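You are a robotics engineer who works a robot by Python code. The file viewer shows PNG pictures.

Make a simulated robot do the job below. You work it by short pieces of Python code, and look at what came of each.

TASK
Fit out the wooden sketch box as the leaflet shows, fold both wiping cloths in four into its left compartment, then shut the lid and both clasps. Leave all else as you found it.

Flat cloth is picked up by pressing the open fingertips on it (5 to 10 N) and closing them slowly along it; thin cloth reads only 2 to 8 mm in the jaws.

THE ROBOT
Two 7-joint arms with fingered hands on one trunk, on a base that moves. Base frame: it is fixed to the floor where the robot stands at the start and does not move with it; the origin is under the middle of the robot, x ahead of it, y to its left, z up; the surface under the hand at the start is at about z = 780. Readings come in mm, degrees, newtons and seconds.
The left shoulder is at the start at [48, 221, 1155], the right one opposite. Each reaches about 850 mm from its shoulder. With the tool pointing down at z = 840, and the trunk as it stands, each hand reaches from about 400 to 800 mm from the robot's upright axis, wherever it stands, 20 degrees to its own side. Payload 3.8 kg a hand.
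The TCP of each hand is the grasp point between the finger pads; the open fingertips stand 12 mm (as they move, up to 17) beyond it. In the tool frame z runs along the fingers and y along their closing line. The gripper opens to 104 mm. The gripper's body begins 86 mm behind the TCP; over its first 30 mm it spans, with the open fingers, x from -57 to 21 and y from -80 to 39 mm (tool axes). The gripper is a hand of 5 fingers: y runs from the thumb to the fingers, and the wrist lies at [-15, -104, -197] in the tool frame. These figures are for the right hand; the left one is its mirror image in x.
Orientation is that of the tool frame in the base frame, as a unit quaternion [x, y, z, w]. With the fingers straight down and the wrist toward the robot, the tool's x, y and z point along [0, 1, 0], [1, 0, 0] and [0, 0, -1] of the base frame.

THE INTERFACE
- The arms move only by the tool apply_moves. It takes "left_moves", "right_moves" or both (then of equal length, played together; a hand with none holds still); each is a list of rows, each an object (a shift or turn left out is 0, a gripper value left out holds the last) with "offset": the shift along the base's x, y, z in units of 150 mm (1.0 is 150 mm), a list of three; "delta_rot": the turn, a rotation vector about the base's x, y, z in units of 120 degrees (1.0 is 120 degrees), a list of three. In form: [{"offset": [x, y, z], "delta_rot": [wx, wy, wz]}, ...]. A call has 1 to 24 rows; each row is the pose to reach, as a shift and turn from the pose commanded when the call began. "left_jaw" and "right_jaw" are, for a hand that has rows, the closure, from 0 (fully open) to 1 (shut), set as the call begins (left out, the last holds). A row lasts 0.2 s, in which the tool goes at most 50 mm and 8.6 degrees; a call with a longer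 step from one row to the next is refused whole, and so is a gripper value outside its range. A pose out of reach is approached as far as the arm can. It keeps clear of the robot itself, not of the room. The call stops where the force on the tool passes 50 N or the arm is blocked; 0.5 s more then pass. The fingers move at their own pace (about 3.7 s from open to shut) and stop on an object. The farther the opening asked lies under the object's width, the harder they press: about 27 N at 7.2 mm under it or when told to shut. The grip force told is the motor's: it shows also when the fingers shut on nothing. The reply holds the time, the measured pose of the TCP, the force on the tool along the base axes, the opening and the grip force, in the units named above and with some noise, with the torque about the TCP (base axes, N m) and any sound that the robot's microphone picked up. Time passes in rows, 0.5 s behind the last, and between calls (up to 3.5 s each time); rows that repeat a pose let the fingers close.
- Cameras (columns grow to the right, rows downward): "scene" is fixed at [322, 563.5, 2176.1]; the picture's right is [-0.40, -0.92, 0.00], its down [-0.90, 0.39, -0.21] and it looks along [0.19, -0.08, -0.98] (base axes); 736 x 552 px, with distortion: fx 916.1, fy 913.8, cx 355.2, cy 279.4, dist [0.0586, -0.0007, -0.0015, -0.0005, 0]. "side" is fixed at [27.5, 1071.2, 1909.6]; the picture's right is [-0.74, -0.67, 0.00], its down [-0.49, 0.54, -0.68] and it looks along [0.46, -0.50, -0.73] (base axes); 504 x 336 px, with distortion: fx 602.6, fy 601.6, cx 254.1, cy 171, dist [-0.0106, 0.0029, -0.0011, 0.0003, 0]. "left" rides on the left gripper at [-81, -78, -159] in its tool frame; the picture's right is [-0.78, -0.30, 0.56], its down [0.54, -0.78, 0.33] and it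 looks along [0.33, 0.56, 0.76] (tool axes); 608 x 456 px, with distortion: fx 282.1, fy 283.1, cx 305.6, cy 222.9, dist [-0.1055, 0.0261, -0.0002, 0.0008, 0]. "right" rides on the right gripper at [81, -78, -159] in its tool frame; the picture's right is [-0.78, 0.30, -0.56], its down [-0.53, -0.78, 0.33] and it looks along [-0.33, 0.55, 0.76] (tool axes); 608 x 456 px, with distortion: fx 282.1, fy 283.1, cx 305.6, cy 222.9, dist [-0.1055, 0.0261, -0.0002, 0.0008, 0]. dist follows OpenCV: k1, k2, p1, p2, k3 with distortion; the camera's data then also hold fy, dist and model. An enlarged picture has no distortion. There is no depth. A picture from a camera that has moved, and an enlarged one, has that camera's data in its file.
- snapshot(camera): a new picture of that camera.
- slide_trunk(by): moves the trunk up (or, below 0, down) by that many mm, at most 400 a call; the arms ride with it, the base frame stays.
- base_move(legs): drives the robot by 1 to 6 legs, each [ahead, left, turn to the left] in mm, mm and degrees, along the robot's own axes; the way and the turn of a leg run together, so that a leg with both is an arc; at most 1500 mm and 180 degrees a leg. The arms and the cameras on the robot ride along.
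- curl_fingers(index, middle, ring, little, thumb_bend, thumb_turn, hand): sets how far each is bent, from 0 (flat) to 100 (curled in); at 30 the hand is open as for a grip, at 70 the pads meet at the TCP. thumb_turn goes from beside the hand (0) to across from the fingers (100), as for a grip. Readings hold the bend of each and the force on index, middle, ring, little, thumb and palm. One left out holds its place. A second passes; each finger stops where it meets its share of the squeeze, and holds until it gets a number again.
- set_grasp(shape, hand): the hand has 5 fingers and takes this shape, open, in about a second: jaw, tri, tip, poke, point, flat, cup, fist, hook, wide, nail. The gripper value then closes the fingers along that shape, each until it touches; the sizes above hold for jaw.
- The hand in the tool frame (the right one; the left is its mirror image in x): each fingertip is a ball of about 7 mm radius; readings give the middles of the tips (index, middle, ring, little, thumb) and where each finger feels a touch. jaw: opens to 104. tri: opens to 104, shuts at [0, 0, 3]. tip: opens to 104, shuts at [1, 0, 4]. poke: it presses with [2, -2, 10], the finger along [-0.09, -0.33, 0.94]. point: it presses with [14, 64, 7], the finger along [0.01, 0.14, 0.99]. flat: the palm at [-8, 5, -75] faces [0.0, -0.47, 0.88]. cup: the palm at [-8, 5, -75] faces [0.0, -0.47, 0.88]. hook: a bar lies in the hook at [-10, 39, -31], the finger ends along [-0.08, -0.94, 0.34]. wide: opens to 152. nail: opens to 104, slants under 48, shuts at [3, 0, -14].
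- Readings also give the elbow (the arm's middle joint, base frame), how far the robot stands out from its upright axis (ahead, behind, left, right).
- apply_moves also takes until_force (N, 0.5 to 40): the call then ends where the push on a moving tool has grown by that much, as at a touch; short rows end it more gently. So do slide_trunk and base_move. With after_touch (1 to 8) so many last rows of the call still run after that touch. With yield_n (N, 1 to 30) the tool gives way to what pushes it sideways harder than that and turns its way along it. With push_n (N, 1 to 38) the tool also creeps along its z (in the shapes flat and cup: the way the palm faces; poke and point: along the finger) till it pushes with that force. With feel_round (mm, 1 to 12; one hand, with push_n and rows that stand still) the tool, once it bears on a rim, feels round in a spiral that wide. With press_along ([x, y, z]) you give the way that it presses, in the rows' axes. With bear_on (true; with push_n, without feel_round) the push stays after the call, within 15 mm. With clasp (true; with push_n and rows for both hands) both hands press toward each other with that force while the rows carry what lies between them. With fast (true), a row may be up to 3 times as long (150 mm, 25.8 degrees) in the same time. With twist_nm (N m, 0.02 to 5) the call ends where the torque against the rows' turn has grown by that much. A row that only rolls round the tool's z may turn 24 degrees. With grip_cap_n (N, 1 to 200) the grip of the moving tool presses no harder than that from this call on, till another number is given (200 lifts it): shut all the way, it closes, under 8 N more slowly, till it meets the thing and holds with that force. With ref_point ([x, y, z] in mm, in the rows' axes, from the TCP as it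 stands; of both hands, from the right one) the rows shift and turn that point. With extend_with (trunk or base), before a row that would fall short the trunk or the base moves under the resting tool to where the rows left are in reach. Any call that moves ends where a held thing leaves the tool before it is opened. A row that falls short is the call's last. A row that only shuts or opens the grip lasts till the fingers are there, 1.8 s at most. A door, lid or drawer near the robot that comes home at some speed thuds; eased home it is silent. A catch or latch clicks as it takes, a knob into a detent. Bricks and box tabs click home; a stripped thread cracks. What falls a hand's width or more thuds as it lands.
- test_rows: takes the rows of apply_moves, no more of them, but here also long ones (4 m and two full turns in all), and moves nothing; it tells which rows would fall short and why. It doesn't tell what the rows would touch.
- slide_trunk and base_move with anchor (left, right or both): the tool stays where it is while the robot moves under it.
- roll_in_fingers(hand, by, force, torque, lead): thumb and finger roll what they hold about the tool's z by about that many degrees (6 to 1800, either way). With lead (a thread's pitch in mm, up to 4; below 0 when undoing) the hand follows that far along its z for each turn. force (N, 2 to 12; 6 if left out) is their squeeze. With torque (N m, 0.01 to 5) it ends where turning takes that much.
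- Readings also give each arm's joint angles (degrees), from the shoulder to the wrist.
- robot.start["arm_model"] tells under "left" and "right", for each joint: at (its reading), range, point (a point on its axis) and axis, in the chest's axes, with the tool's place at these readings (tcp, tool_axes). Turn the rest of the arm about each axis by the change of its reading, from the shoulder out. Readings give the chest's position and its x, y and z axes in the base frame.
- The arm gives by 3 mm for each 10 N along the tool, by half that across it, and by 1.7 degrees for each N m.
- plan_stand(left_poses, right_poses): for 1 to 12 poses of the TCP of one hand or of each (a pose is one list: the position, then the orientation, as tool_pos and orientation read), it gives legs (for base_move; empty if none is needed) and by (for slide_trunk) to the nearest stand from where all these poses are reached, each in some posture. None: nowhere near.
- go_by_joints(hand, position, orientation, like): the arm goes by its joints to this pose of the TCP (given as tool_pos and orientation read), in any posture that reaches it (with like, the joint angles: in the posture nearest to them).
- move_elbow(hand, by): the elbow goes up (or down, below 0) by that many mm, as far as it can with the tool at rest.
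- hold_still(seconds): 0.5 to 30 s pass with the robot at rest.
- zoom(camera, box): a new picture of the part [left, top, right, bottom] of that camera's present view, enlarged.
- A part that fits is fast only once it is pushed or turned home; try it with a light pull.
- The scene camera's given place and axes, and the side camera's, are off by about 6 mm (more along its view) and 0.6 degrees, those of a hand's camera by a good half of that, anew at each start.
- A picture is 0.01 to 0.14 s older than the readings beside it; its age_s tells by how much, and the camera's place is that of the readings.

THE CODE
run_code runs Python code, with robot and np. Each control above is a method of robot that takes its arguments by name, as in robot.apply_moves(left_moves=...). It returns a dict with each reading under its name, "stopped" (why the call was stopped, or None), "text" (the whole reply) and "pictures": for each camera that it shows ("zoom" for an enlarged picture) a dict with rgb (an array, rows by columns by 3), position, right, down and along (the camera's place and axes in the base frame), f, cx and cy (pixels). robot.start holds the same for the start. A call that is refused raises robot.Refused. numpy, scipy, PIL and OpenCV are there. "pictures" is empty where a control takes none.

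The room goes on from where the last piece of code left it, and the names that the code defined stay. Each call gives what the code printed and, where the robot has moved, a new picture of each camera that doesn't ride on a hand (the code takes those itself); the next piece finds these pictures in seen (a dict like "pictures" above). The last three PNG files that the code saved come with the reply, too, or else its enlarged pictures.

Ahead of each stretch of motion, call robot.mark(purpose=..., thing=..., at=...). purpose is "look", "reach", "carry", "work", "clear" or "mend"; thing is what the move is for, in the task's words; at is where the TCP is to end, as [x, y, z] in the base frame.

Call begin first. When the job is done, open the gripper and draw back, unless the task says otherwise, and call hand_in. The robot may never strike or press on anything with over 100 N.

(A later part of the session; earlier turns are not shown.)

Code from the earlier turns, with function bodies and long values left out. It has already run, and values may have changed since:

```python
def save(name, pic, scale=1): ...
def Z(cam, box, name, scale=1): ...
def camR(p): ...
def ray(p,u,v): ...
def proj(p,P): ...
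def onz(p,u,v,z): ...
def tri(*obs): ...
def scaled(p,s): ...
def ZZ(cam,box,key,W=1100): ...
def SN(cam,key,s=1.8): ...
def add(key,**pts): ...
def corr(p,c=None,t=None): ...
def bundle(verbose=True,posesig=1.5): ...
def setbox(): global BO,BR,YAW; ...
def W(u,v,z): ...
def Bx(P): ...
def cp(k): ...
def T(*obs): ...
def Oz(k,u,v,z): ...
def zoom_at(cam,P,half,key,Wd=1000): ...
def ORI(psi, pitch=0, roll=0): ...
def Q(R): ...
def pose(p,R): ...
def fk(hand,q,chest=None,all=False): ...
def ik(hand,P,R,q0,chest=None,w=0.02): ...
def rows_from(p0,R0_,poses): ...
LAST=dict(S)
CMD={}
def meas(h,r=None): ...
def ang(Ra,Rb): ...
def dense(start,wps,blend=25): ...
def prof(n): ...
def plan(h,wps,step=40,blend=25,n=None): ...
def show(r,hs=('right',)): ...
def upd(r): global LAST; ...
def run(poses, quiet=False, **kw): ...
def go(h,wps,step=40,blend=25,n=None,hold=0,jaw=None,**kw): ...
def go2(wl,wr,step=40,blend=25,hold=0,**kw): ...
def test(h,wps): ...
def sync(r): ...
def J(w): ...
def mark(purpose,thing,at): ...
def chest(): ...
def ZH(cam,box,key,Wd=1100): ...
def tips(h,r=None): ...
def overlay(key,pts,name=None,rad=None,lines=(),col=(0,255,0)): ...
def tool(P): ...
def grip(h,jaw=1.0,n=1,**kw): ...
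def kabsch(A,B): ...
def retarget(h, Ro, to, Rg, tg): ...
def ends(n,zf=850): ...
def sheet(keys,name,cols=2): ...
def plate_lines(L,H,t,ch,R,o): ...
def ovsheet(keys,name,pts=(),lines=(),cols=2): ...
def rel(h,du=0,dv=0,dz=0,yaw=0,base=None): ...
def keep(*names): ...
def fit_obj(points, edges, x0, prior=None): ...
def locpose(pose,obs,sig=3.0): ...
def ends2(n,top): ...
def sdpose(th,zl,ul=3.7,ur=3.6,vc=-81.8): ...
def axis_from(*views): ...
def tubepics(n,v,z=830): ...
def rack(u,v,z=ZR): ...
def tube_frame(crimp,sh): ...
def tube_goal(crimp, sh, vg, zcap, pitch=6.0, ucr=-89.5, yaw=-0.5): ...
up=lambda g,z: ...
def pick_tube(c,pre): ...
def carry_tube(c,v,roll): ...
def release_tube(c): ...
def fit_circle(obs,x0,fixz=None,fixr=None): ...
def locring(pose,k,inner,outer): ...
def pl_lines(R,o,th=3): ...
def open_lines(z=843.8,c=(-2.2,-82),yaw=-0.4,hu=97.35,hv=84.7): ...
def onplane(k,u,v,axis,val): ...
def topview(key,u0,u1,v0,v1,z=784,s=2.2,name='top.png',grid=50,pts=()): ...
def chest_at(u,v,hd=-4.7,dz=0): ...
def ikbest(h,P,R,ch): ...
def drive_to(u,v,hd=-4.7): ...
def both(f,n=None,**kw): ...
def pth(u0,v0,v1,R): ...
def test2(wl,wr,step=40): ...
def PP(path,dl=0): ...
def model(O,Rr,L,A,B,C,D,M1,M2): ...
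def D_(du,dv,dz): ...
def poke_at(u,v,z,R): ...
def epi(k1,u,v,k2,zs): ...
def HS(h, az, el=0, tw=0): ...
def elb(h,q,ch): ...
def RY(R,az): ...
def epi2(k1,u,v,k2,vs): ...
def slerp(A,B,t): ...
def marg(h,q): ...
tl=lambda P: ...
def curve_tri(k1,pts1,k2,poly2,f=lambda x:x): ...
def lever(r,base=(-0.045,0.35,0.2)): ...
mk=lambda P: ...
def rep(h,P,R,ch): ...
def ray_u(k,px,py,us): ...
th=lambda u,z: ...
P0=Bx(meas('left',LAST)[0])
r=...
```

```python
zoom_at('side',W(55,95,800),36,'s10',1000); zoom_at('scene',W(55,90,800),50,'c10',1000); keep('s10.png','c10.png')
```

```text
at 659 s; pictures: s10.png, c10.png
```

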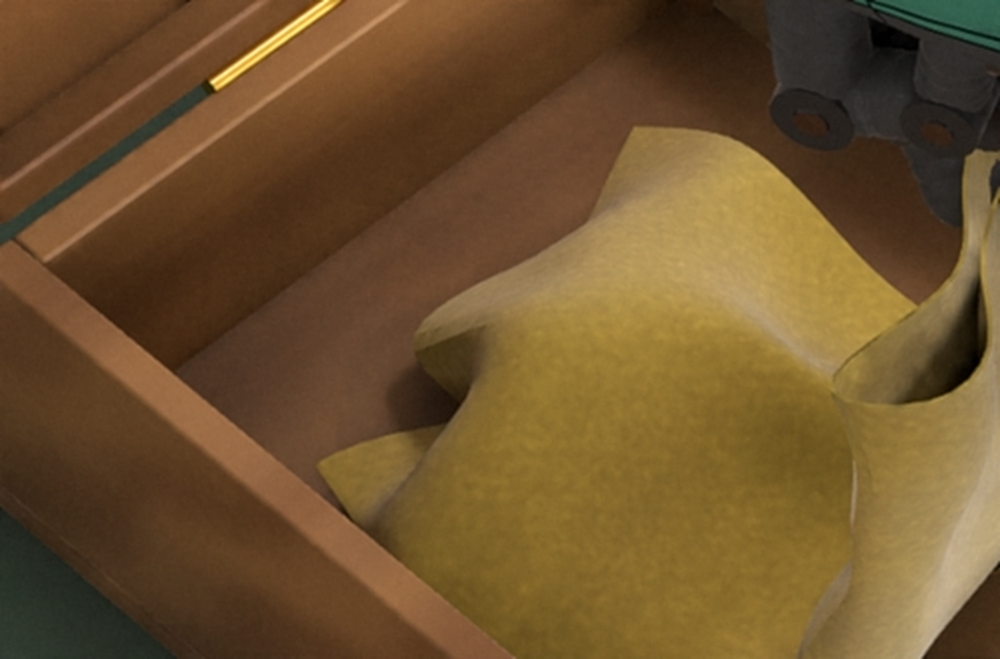

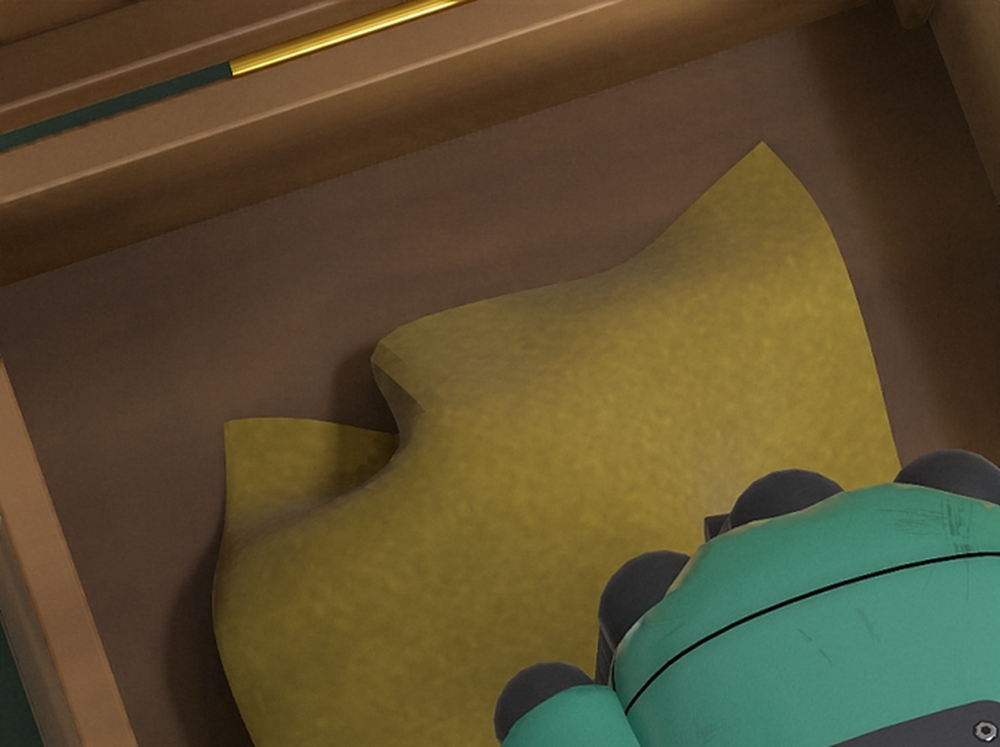

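```python
mark('mend','yellow wiping cloth',W(-42,90,920))
r=go('left',[(W(10,92,985),ORI(0,-8)),(W(70,92,1040),ORI(0,-3)),(W(88,92,1045),ORI(0,-3))],step=18,blend=20,hold=3)
ZH('left',[230,220,480,400],'l10_z',1000); zoom_at('side',W(70,90,860),55,'s9',1000); keep('l10_z.png','s9.png')
```

```text
left box [  87.1   90.  1045.8] err [-1.1 -1.9  0.8] [-0.2 -0.1 -0. ] F [-0.6  0.1 -0.2] T [-0.04, -0.08, 0.0] w 0.0 g 10.0 ff [0.1, 0.0, 0.1, 0.0, 0.0, 0.1] q [115.5, -6.2, -75.0, 31.5, 61.0, -75.0, 37.0]
t 662.1 stopped None []
at 663 s; pictures: scene, side, l10_z.png, s9.png
```

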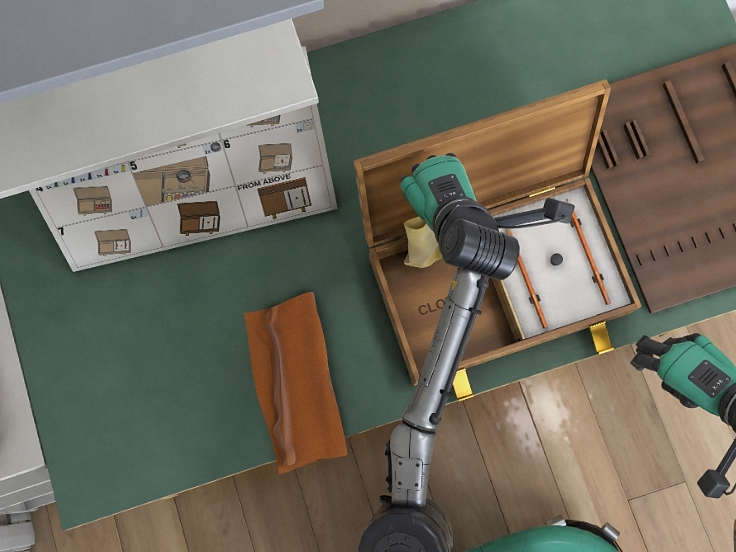

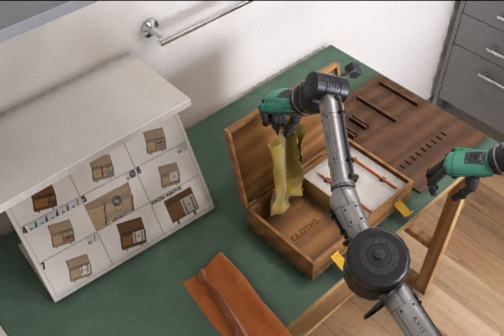

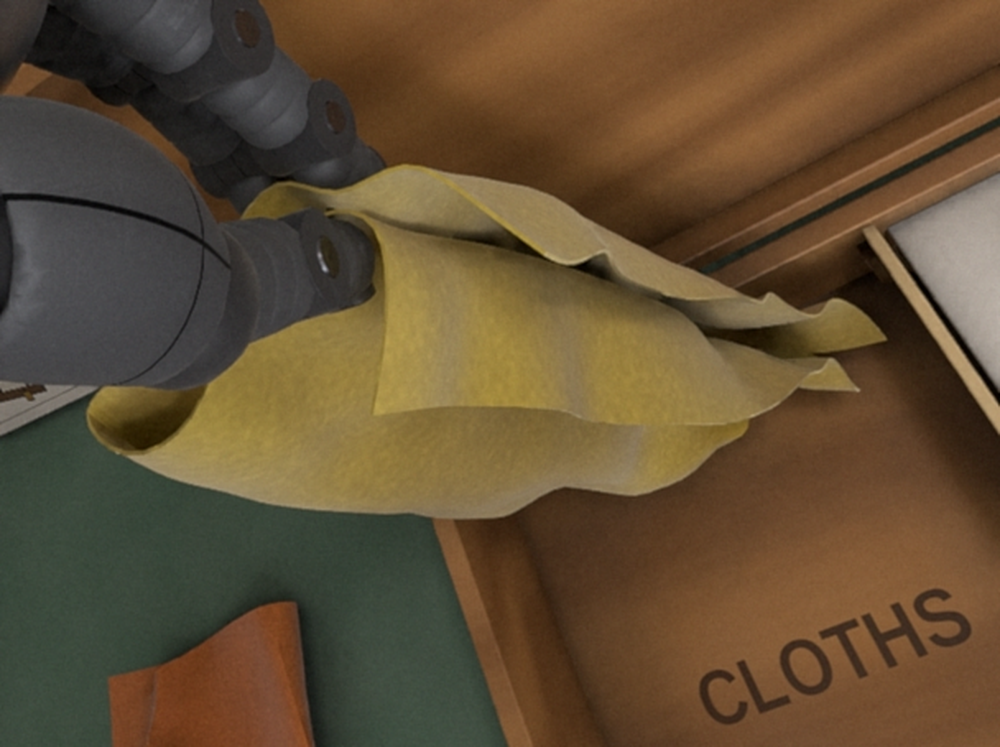

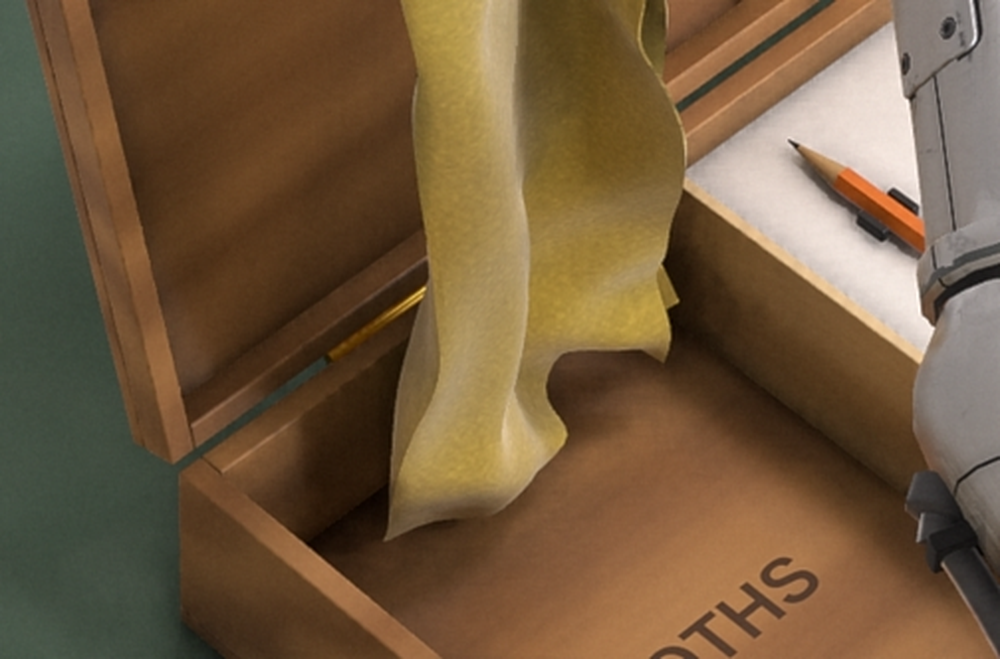

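```python
mark('work','yellow wiping cloth',W(-42,90,920))
r=go('left',[(W(84,92,1026),ORI(0,-5)),(W(20,92,1015),ORI(0,-12)),(W(-38,92,992),ORI(0,-22)),(W(-62,92,958),ORI(0,-22)),(W(-44,92,920),ORI(0,-10))],step=15,blend=15,hold=1)
print(r['left_fingertips'])
ZH('left',[230,150,510,360],'l10_z',1000); zoom_at('side',W(0,90,830),60,'s9',1000); zoom_at('scene',W(10,90,800),85,'c9',900); keep('l10_z.png','s9.png','c9.png')
```

```text
left box [-44.5  90.1 920.3] err [-0.6 -1.8  0.3] [0.2 0.1 0.2] F [-0.5  0.   0.5] T [0.0, 0.0, 0.01] w 0.0 g 10.1 ff [0.0, 0.0, 0.1, 0.0, 0.0, 0.1] q [105.1, 21.6, -88.1, 97.8, 46.3, -81.2, 78.0]
t 667.1 stopped None []
[[-9.3, 2.3, 4.7], [7.1, 3.6, 5.8], [25.2, -4.4, -65.2], [37.0, -5.4, -69.8], [-0.1, -8.2, 3.6]]
at 668 s; pictures: scene, side, l10_z.png, s9.png, c9.png
```

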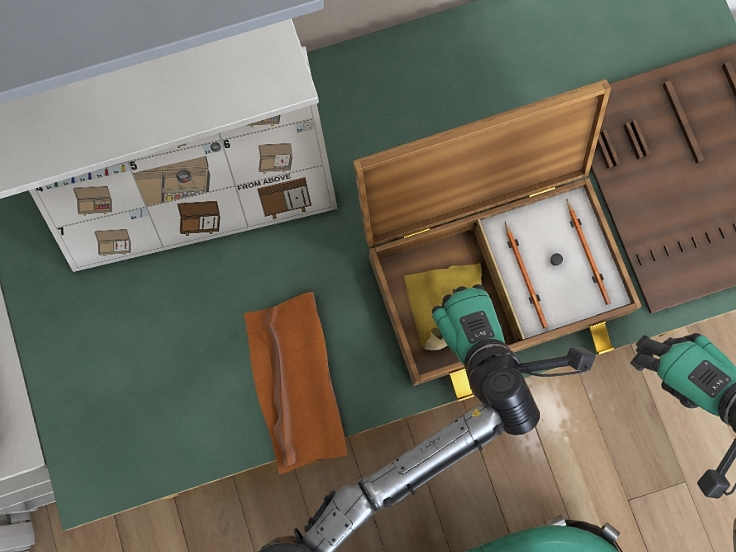

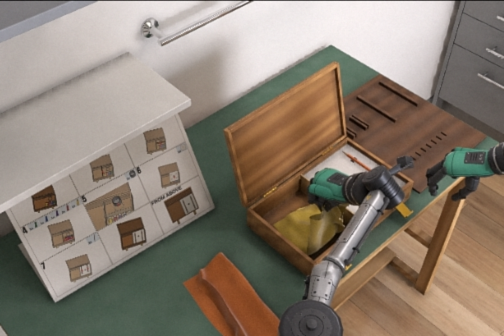

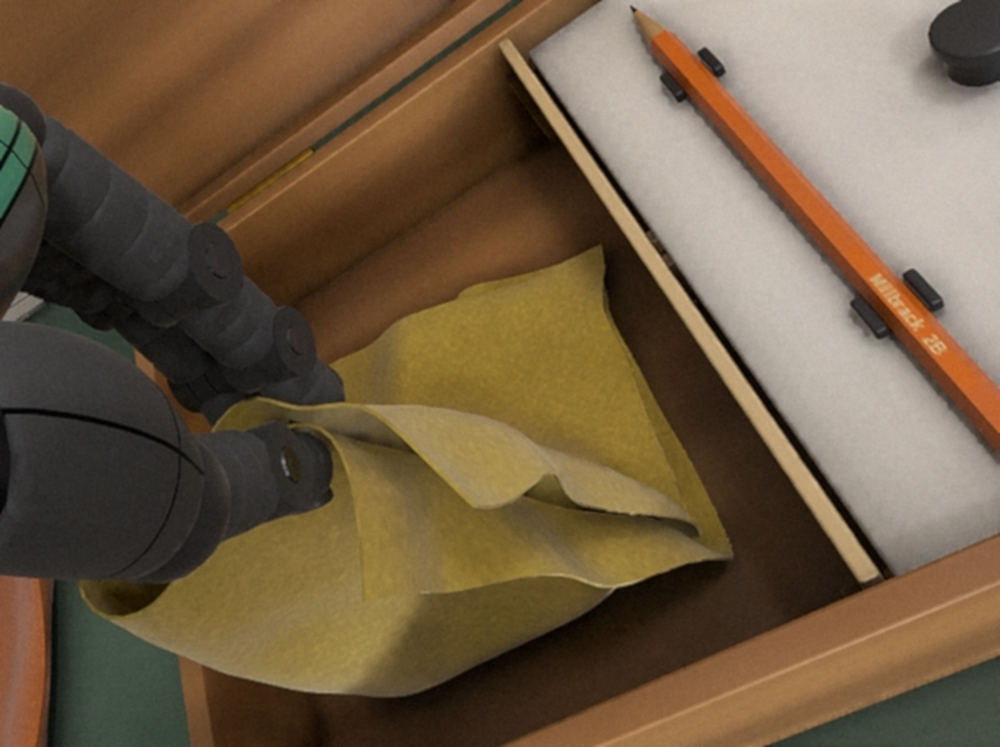

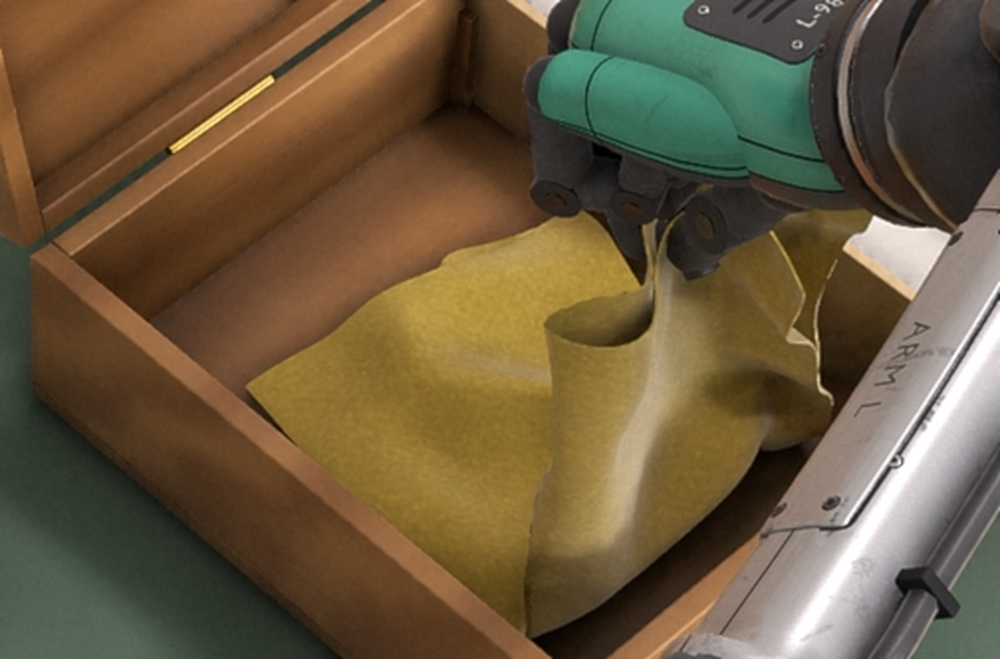

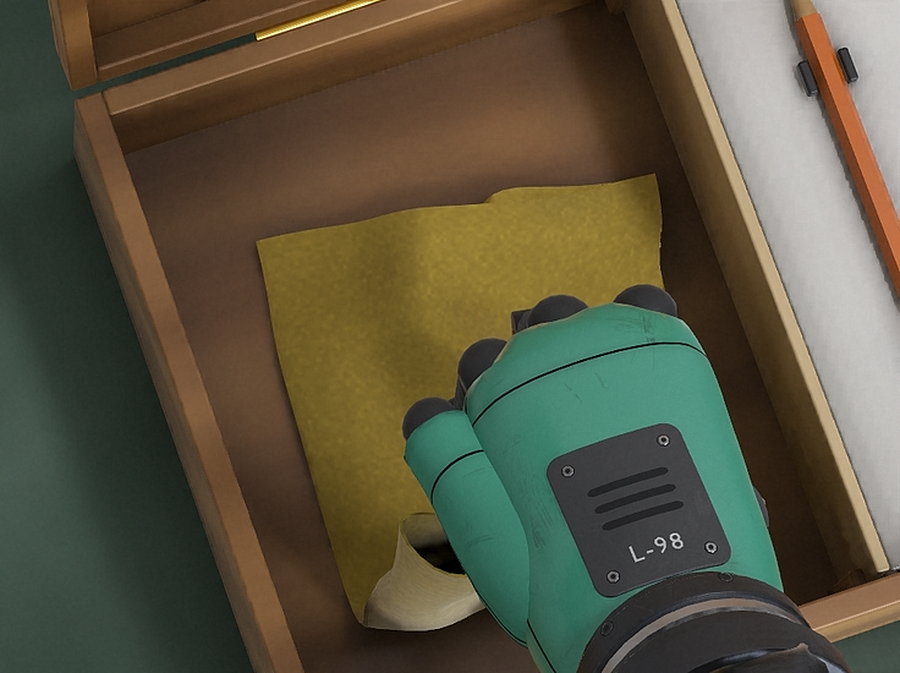

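```python
print('right corner',T(('c9',655,174),('l10_z',601,245)))
print('crease corner',T(('c9',256,241),('s9',246,386)))
print('mid',Oz('c9',450,206,794))
print('bend crease side',T(('c9',362,626),('s9',528,637)))
print('bend right',Oz('l10_z',732,556,792), Oz('l10_z',697,535,798))
```

```text
right corner (array([ 36. ,  20. , 805.3]), [1.7, 1.7])
crease corner (array([ 58.1, 133.6, 791.7]), [0.2, 0.2])
mid [ 49.3  76.5 794. ]
bend crease side (array([-60.3, 143.3, 799.9]), [0.4, 0.4])
bend right [-61.9  35.  792. ] [-55.5  39.5 798. ]
at 668 s; pictures: none, as the robot has not moved
```

```python
mark('work','yellow wiping cloth',W(29,81,814))
r=go('left',[(W(-16,89,896),ORI(-4,-4)),(W(12,85,862),ORI(-8,2)),(W(26,82,830),ORI(-10,2))],step=13,blend=20,hold=1)
ZH('left',[200,150,510,380],'l10_z',1000); zoom_at('side',W(0,90,820),60,'s9',1000); zoom_at('scene',W(10,90,800),85,'c9',900); keep('l10_z.png','s9.png','c9.png')
```

```text
left box [ 25.5  80.3 830.4] err [-0.6 -1.6  0.4] [0.1 0.1 0.5] F [-0.5  0.2  0.5] T [-0.03, -0.04, 0.0] w 0.0 g 10.1 ff [0.1, 0.0, 0.0, 0.0, 0.1, 0.0] q [97.1, 11.0, -87.7, 66.2, 57.8, -64.5, 50.9]
t 670.1 stopped None []
at 670 s; pictures: scene, side, l10_z.png, s9.png, c9.png
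```

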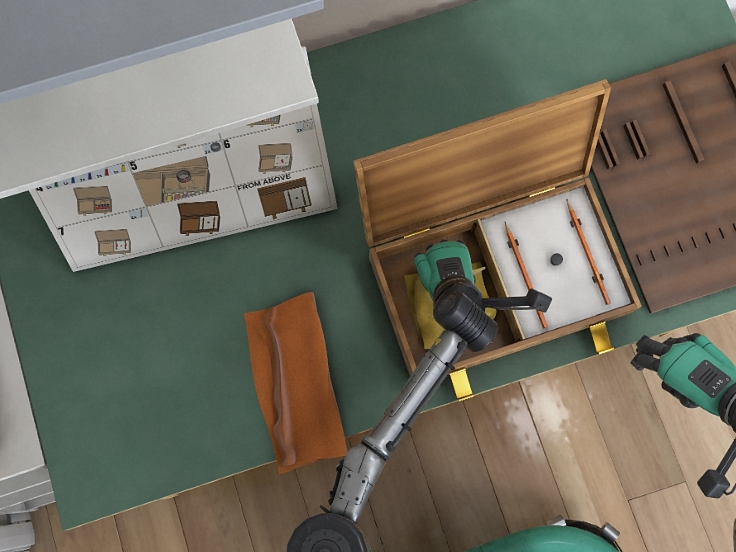

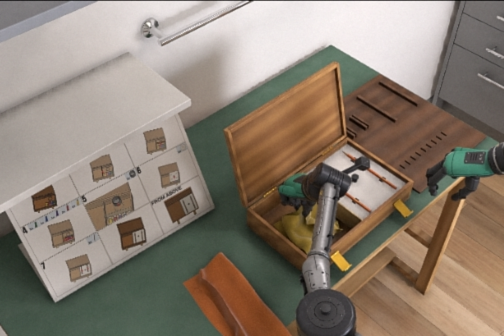

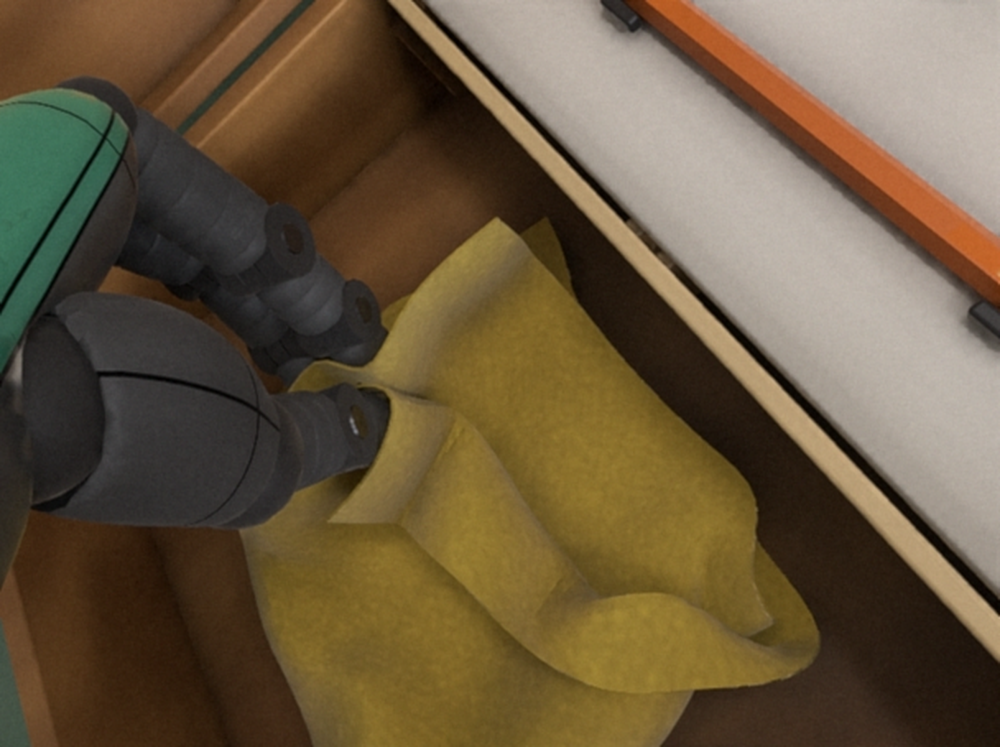

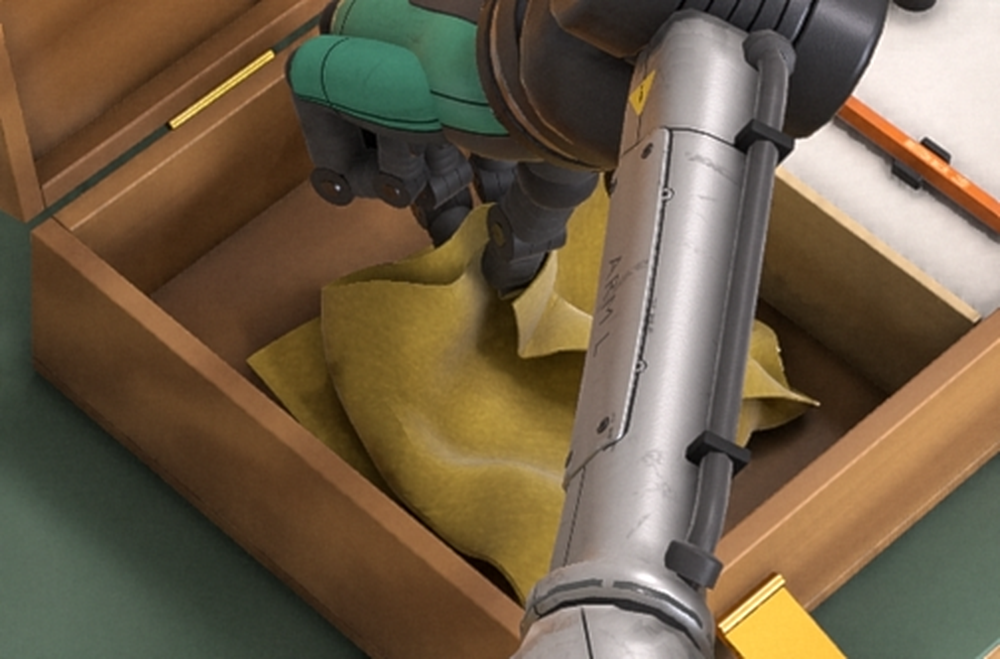

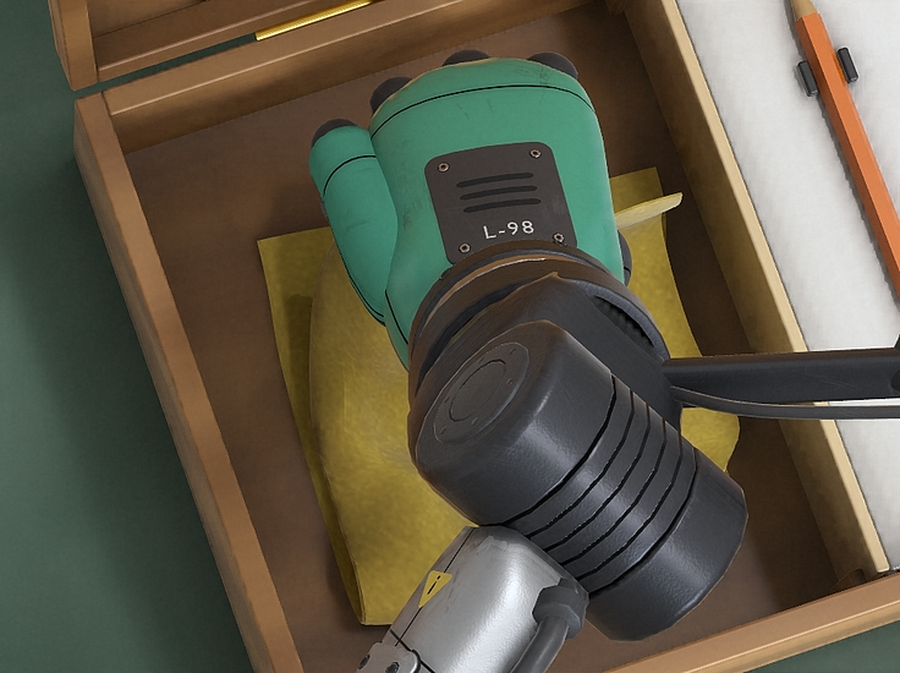

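```python
mark('mend','yellow wiping cloth',W(-28,86,908))
r=go('left',[(W(8,84,868),ORI(8,0)),(W(-28,86,908),ORI(30,0))],step=15,blend=20,hold=1)
ZH('left',[200,150,510,380],'l10_z',1000); zoom_at('side',W(-10,90,850),60,'s9',1000); keep('l10_z.png','s9.png')
```

```text
left box [-28.3  85.  908.5] err [-0.4 -1.   0.5] [-0.1  0.3  0. ] F [-0.5  0.3  0.4] T [-0.06, -0.04, -0.05] w 0.0 g 10.5 ff [0.0, 0.1, 0.0, 0.0, 0.1, 0.0] q [105.5, 6.1, -87.1, 73.9, 54.5, -97.1, 93.3]
t 673.9 stopped None []
at 674 s; pictures: scene, side, l10_z.png, s9.png
```

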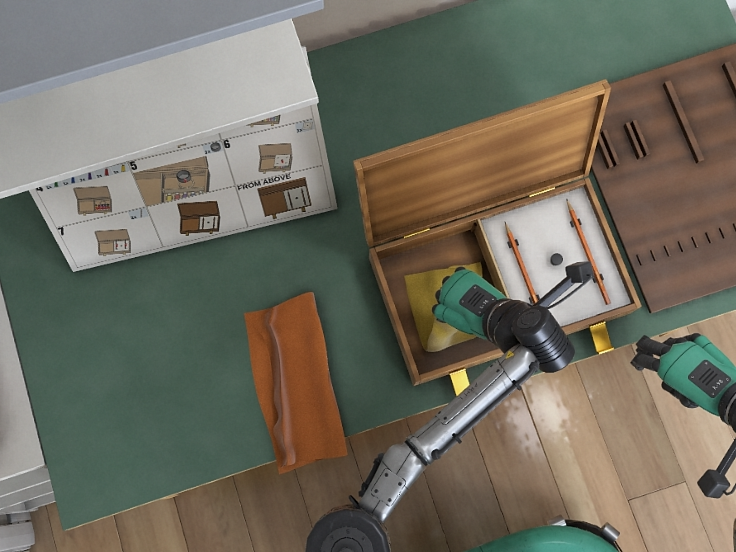

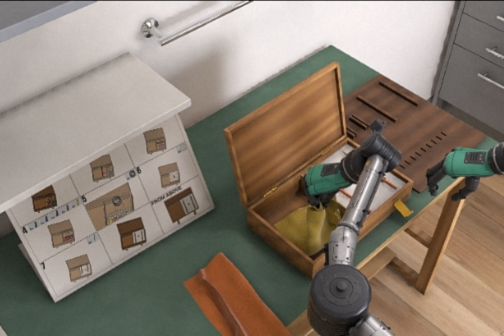

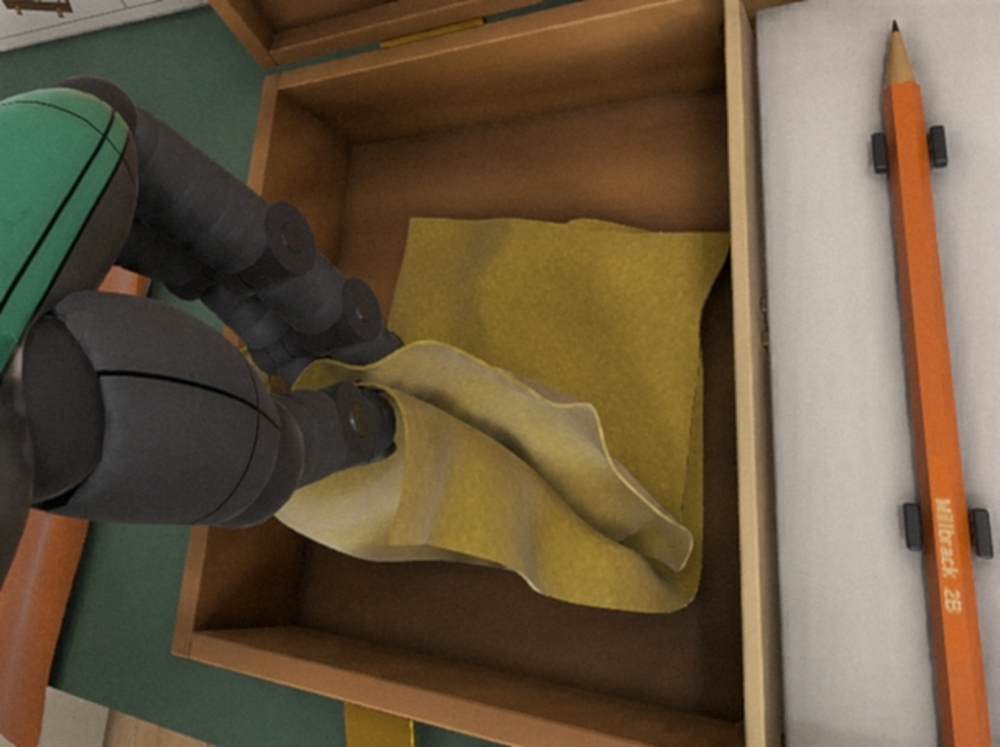

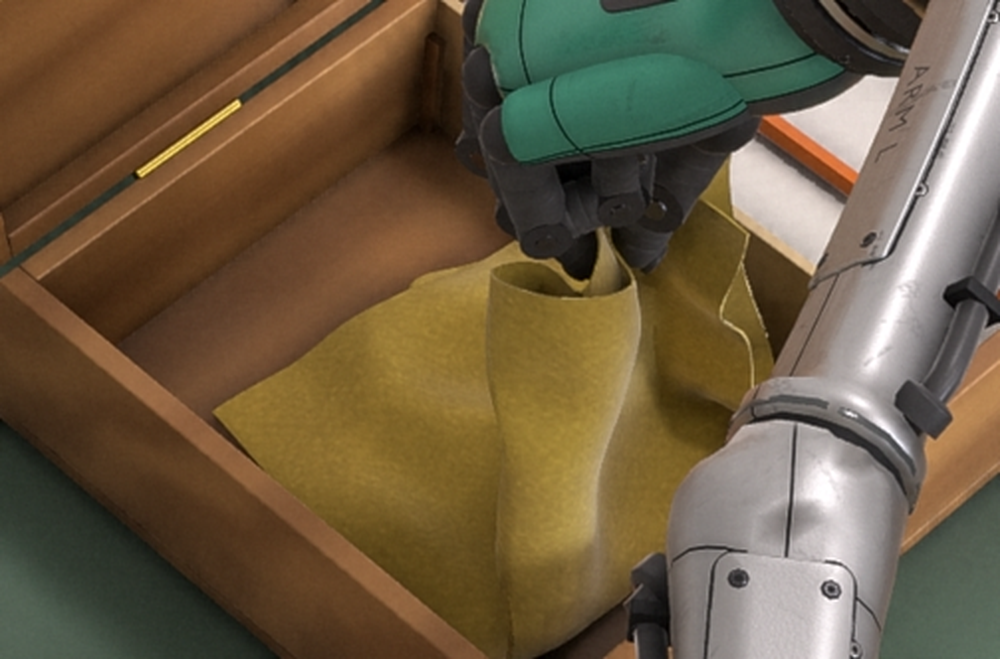

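```python
wp=[(W(-2,85,882),ORI(32,10)),(W(20,82,846),ORI(30,18))]
test('left',wp)
mark('work','yellow wiping cloth',W(29,81,814))
r=go('left',wp,step=12,blend=20,hold=1)
ZH('left',[200,150,510,380],'l10_z',1000); zoom_at('side',W(-10,90,830),60,'s9',1000); keep('l10_z.png','s9.png')
```

```text
left hand would fall short: row 4 (row 4: joint 2 at its end (1 is at the shoulder); short by 7.0 mm and 1.0 degrees; the last pose is in reach with the trunk moved by -50.0 mm; with extend_with the robot looks for a place from which the rows are in reach)
left fingertips at the last pose, as now bent (base frame): [[541.0, 332.0, 841.0], [534.0, 346.0, 841.0], [541.0, 357.0, 914.0], [537.0, 367.0, 921.0], [528.0, 335.0, 845.0]]
left box [ 15.3  81.6 851.8] err [-4.7  0.   5.8] [ 0.  -1.3  0.3] F [-0.6  0.   0.6] T [-0.03, -0.08, -0.03] w 0.0 g 10.3 ff [0.0, 0.0, 0.0, 0.0, 0.1, 0.0] q [103.2, -23.7, -94.5, 8.9, 70.9, -85.4, 60.3]
t 676.6 stopped None []
at 677 s; pictures: scene, side, l10_z.png, s9.png
```

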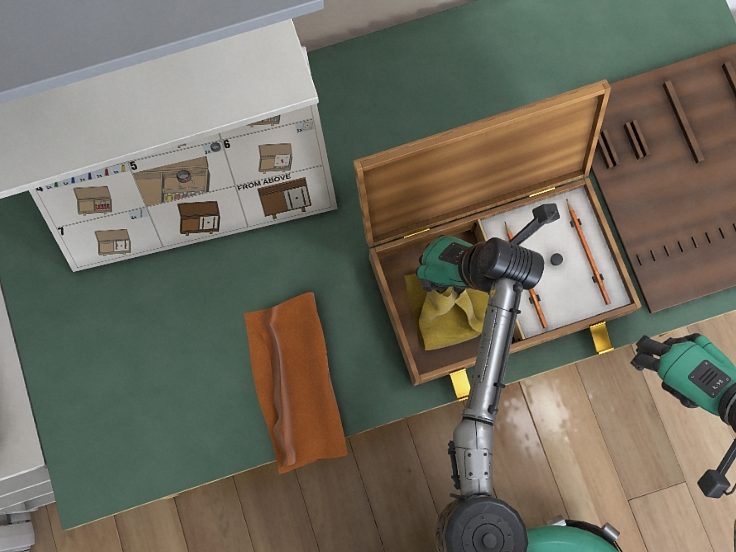

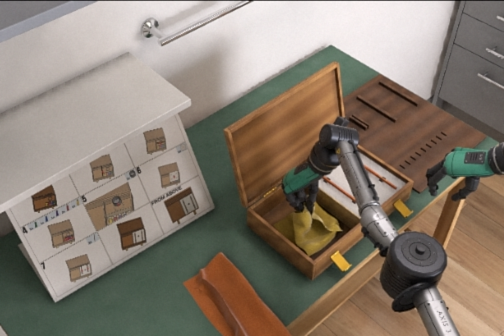

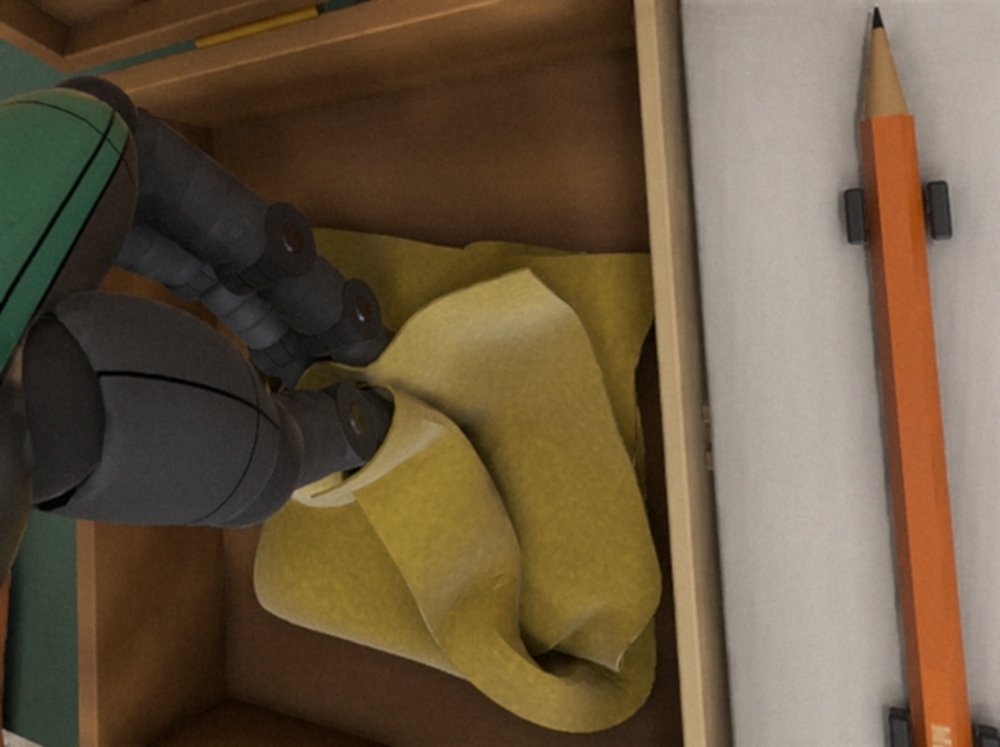

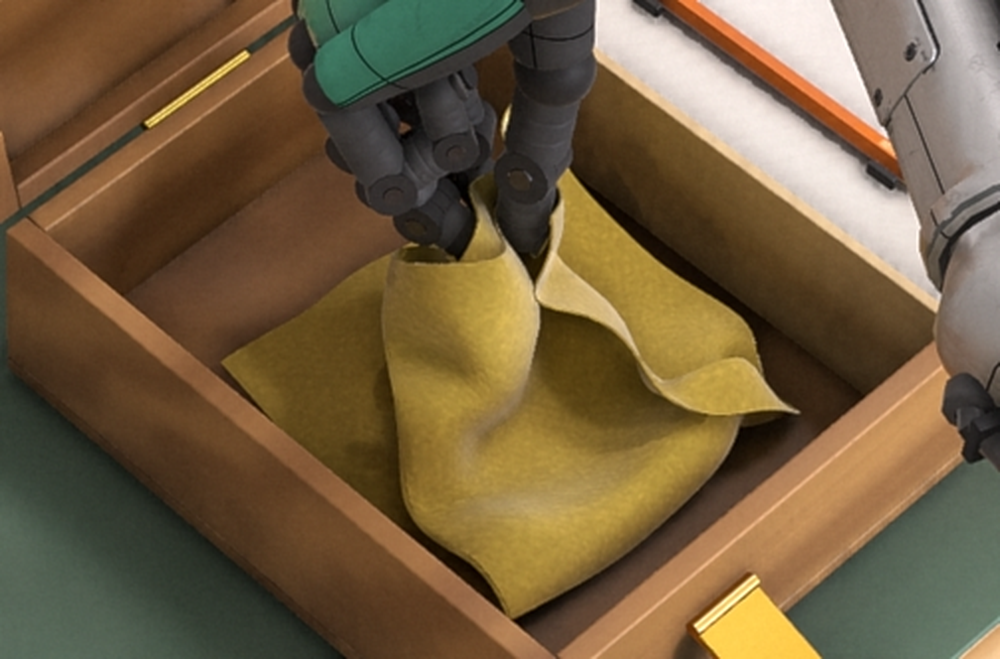

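```python
CMD['left']=meas('left',LAST)
wp=[(W(24,81,832),ORI(14,8)),(W(29,80,817),ORI(2,4))]
test('left',wp)
r=go('left',wp,step=9,blend=10,hold=0)
mark('clear','yellow wiping cloth',W(29,80,817))
r=go('left',[(W(29,80,817),ORI(2,4))],n=1,hold=3,jaw=J(20))
ZH('left',[200,150,510,380],'l10_z',1000); zoom_at('side',W(-10,90,820),60,'s9',1000); keep('l10_z.png','s9.png')
```

```text
every row is in reach
left fingertips at the last pose, as now bent (base frame): [[547.0, 328.0, 813.0], [549.0, 344.0, 811.0], [546.0, 362.0, 882.0], [546.0, 374.0, 887.0], [537.0, 337.0, 813.0]]
left box [ 28.7  80.  816.5] err [-0.3  0.  -0.5] [ 0.1 -0.1  0.2] F [-0.5  0.2  1. ] T [-0.03, -0.01, -0.01] w 0.0 g 9.5 ff [0.0, 0.1, 0.1, 0.0, 0.1, 0.0] q [99.0, 6.0, -92.7, 60.1, 58.6, -68.0, 62.4]
t 681.5 stopped None []
left box [ 28.7  79.9 816.6] err [-0.3 -0.1 -0.4] [ 0.1 -0.1  0.2] F [-0.6  0.1  0.8] T [-0.02, -0.04, -0.01] w 19.9 g 0.0 ff [0.0, 0.1, 0.0, 0.0, 0.0, 0.1] q [99.0, 6.0, -92.7, 60.1, 58.6, -68.0, 62.4]
t 683.0 stopped None []
at 683 s; pictures: scene, side, l10_z.png, s9.png
```

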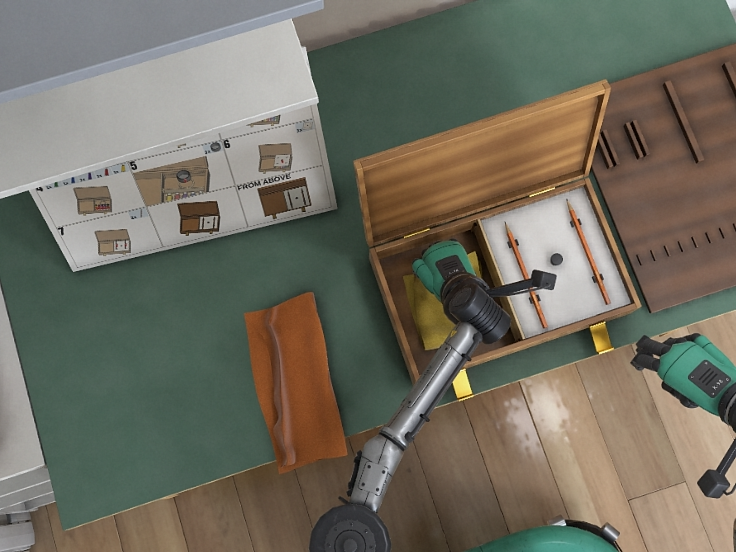

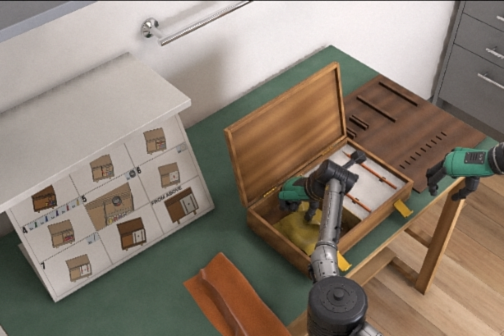

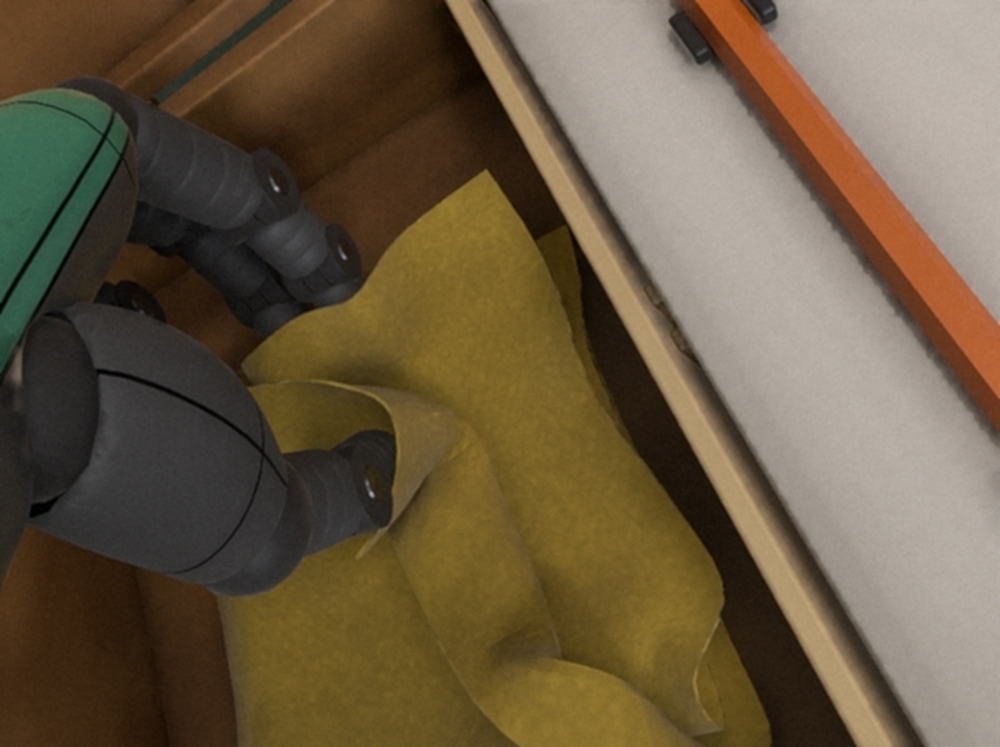

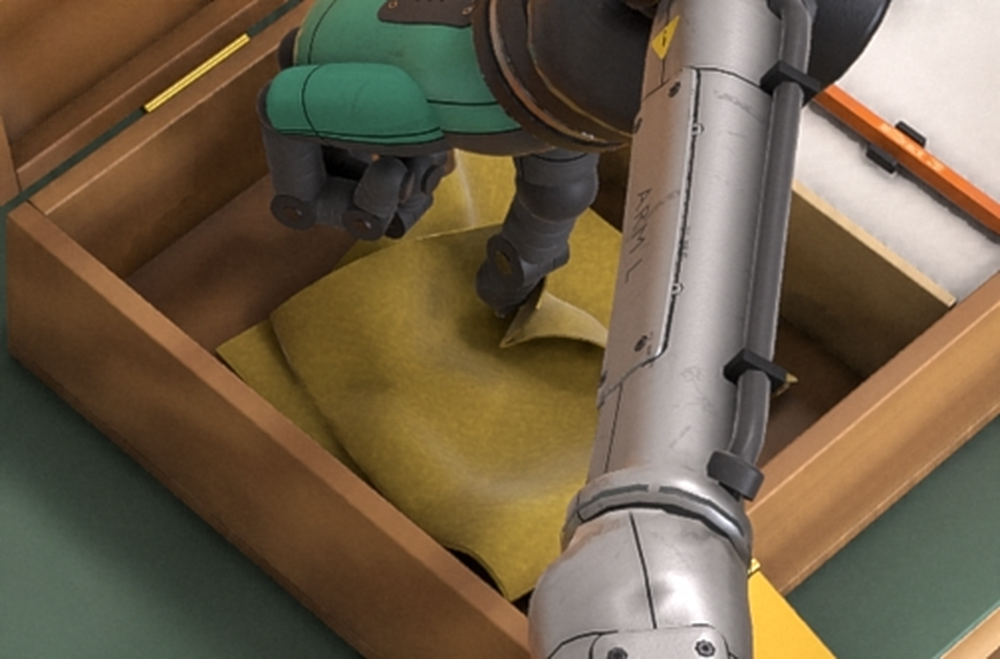

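```python
mark('work','yellow wiping cloth',W(34,38,822))
r=go('left',[(W(36,80,819),ORI(0,-4))],n=4,hold=1,jaw=J(44))
r=go('left',[(W(34,38,821),ORI(0,-4))],step=8,hold=1)
print([Bx(t).round(1) for t in tips('left')[[0,1,4]]])
ZH('left',[200,150,510,380],'l10_z',1000); zoom_at('side',W(-10,90,820),60,'s9',1000); zoom_at('scene',W(0,90,800),85,'c9',900); keep('l10_z.png','s9.png','c9.png')
```

```text
left box [ 36.   79.5 818.9] err [-0.1 -0.5 -0.1] [-0.1  0.  -0.2] F [-0.6  0.1  0.7] T [-0.03, -0.02, -0.01] w 42.5 g 0.1 ff [0.0, 0.1, 0.0, 0.0, 0.0, 0.1] q [99.4, 9.5, -95.9, 67.5, 50.9, -63.1, 69.0]
t 684.5 stopped None []
left box [ 33.7  37.4 820.6] err [-0.3 -0.6 -0.4] [-0.1  0.  -0.2] F [-0.1 -0.1  0.2] T [0.0, 0.0, 0.01] w 42.5 g 0.1 ff [0.1, 0.1, 0.0, 0.0, 0.0, 0.0] q [98.7, 1.9, -94.8, 60.5, 50.5, -64.3, 68.9]
t 686.4 stopped None []
[array([ 63.5,  28.4, 818.7]), array([ 62.6,  45.1, 818.6]), array([  4. ,  37.7, 815.7])]
at 686 s; pictures: scene, side, l10_z.png, s9.png, c9.png
```

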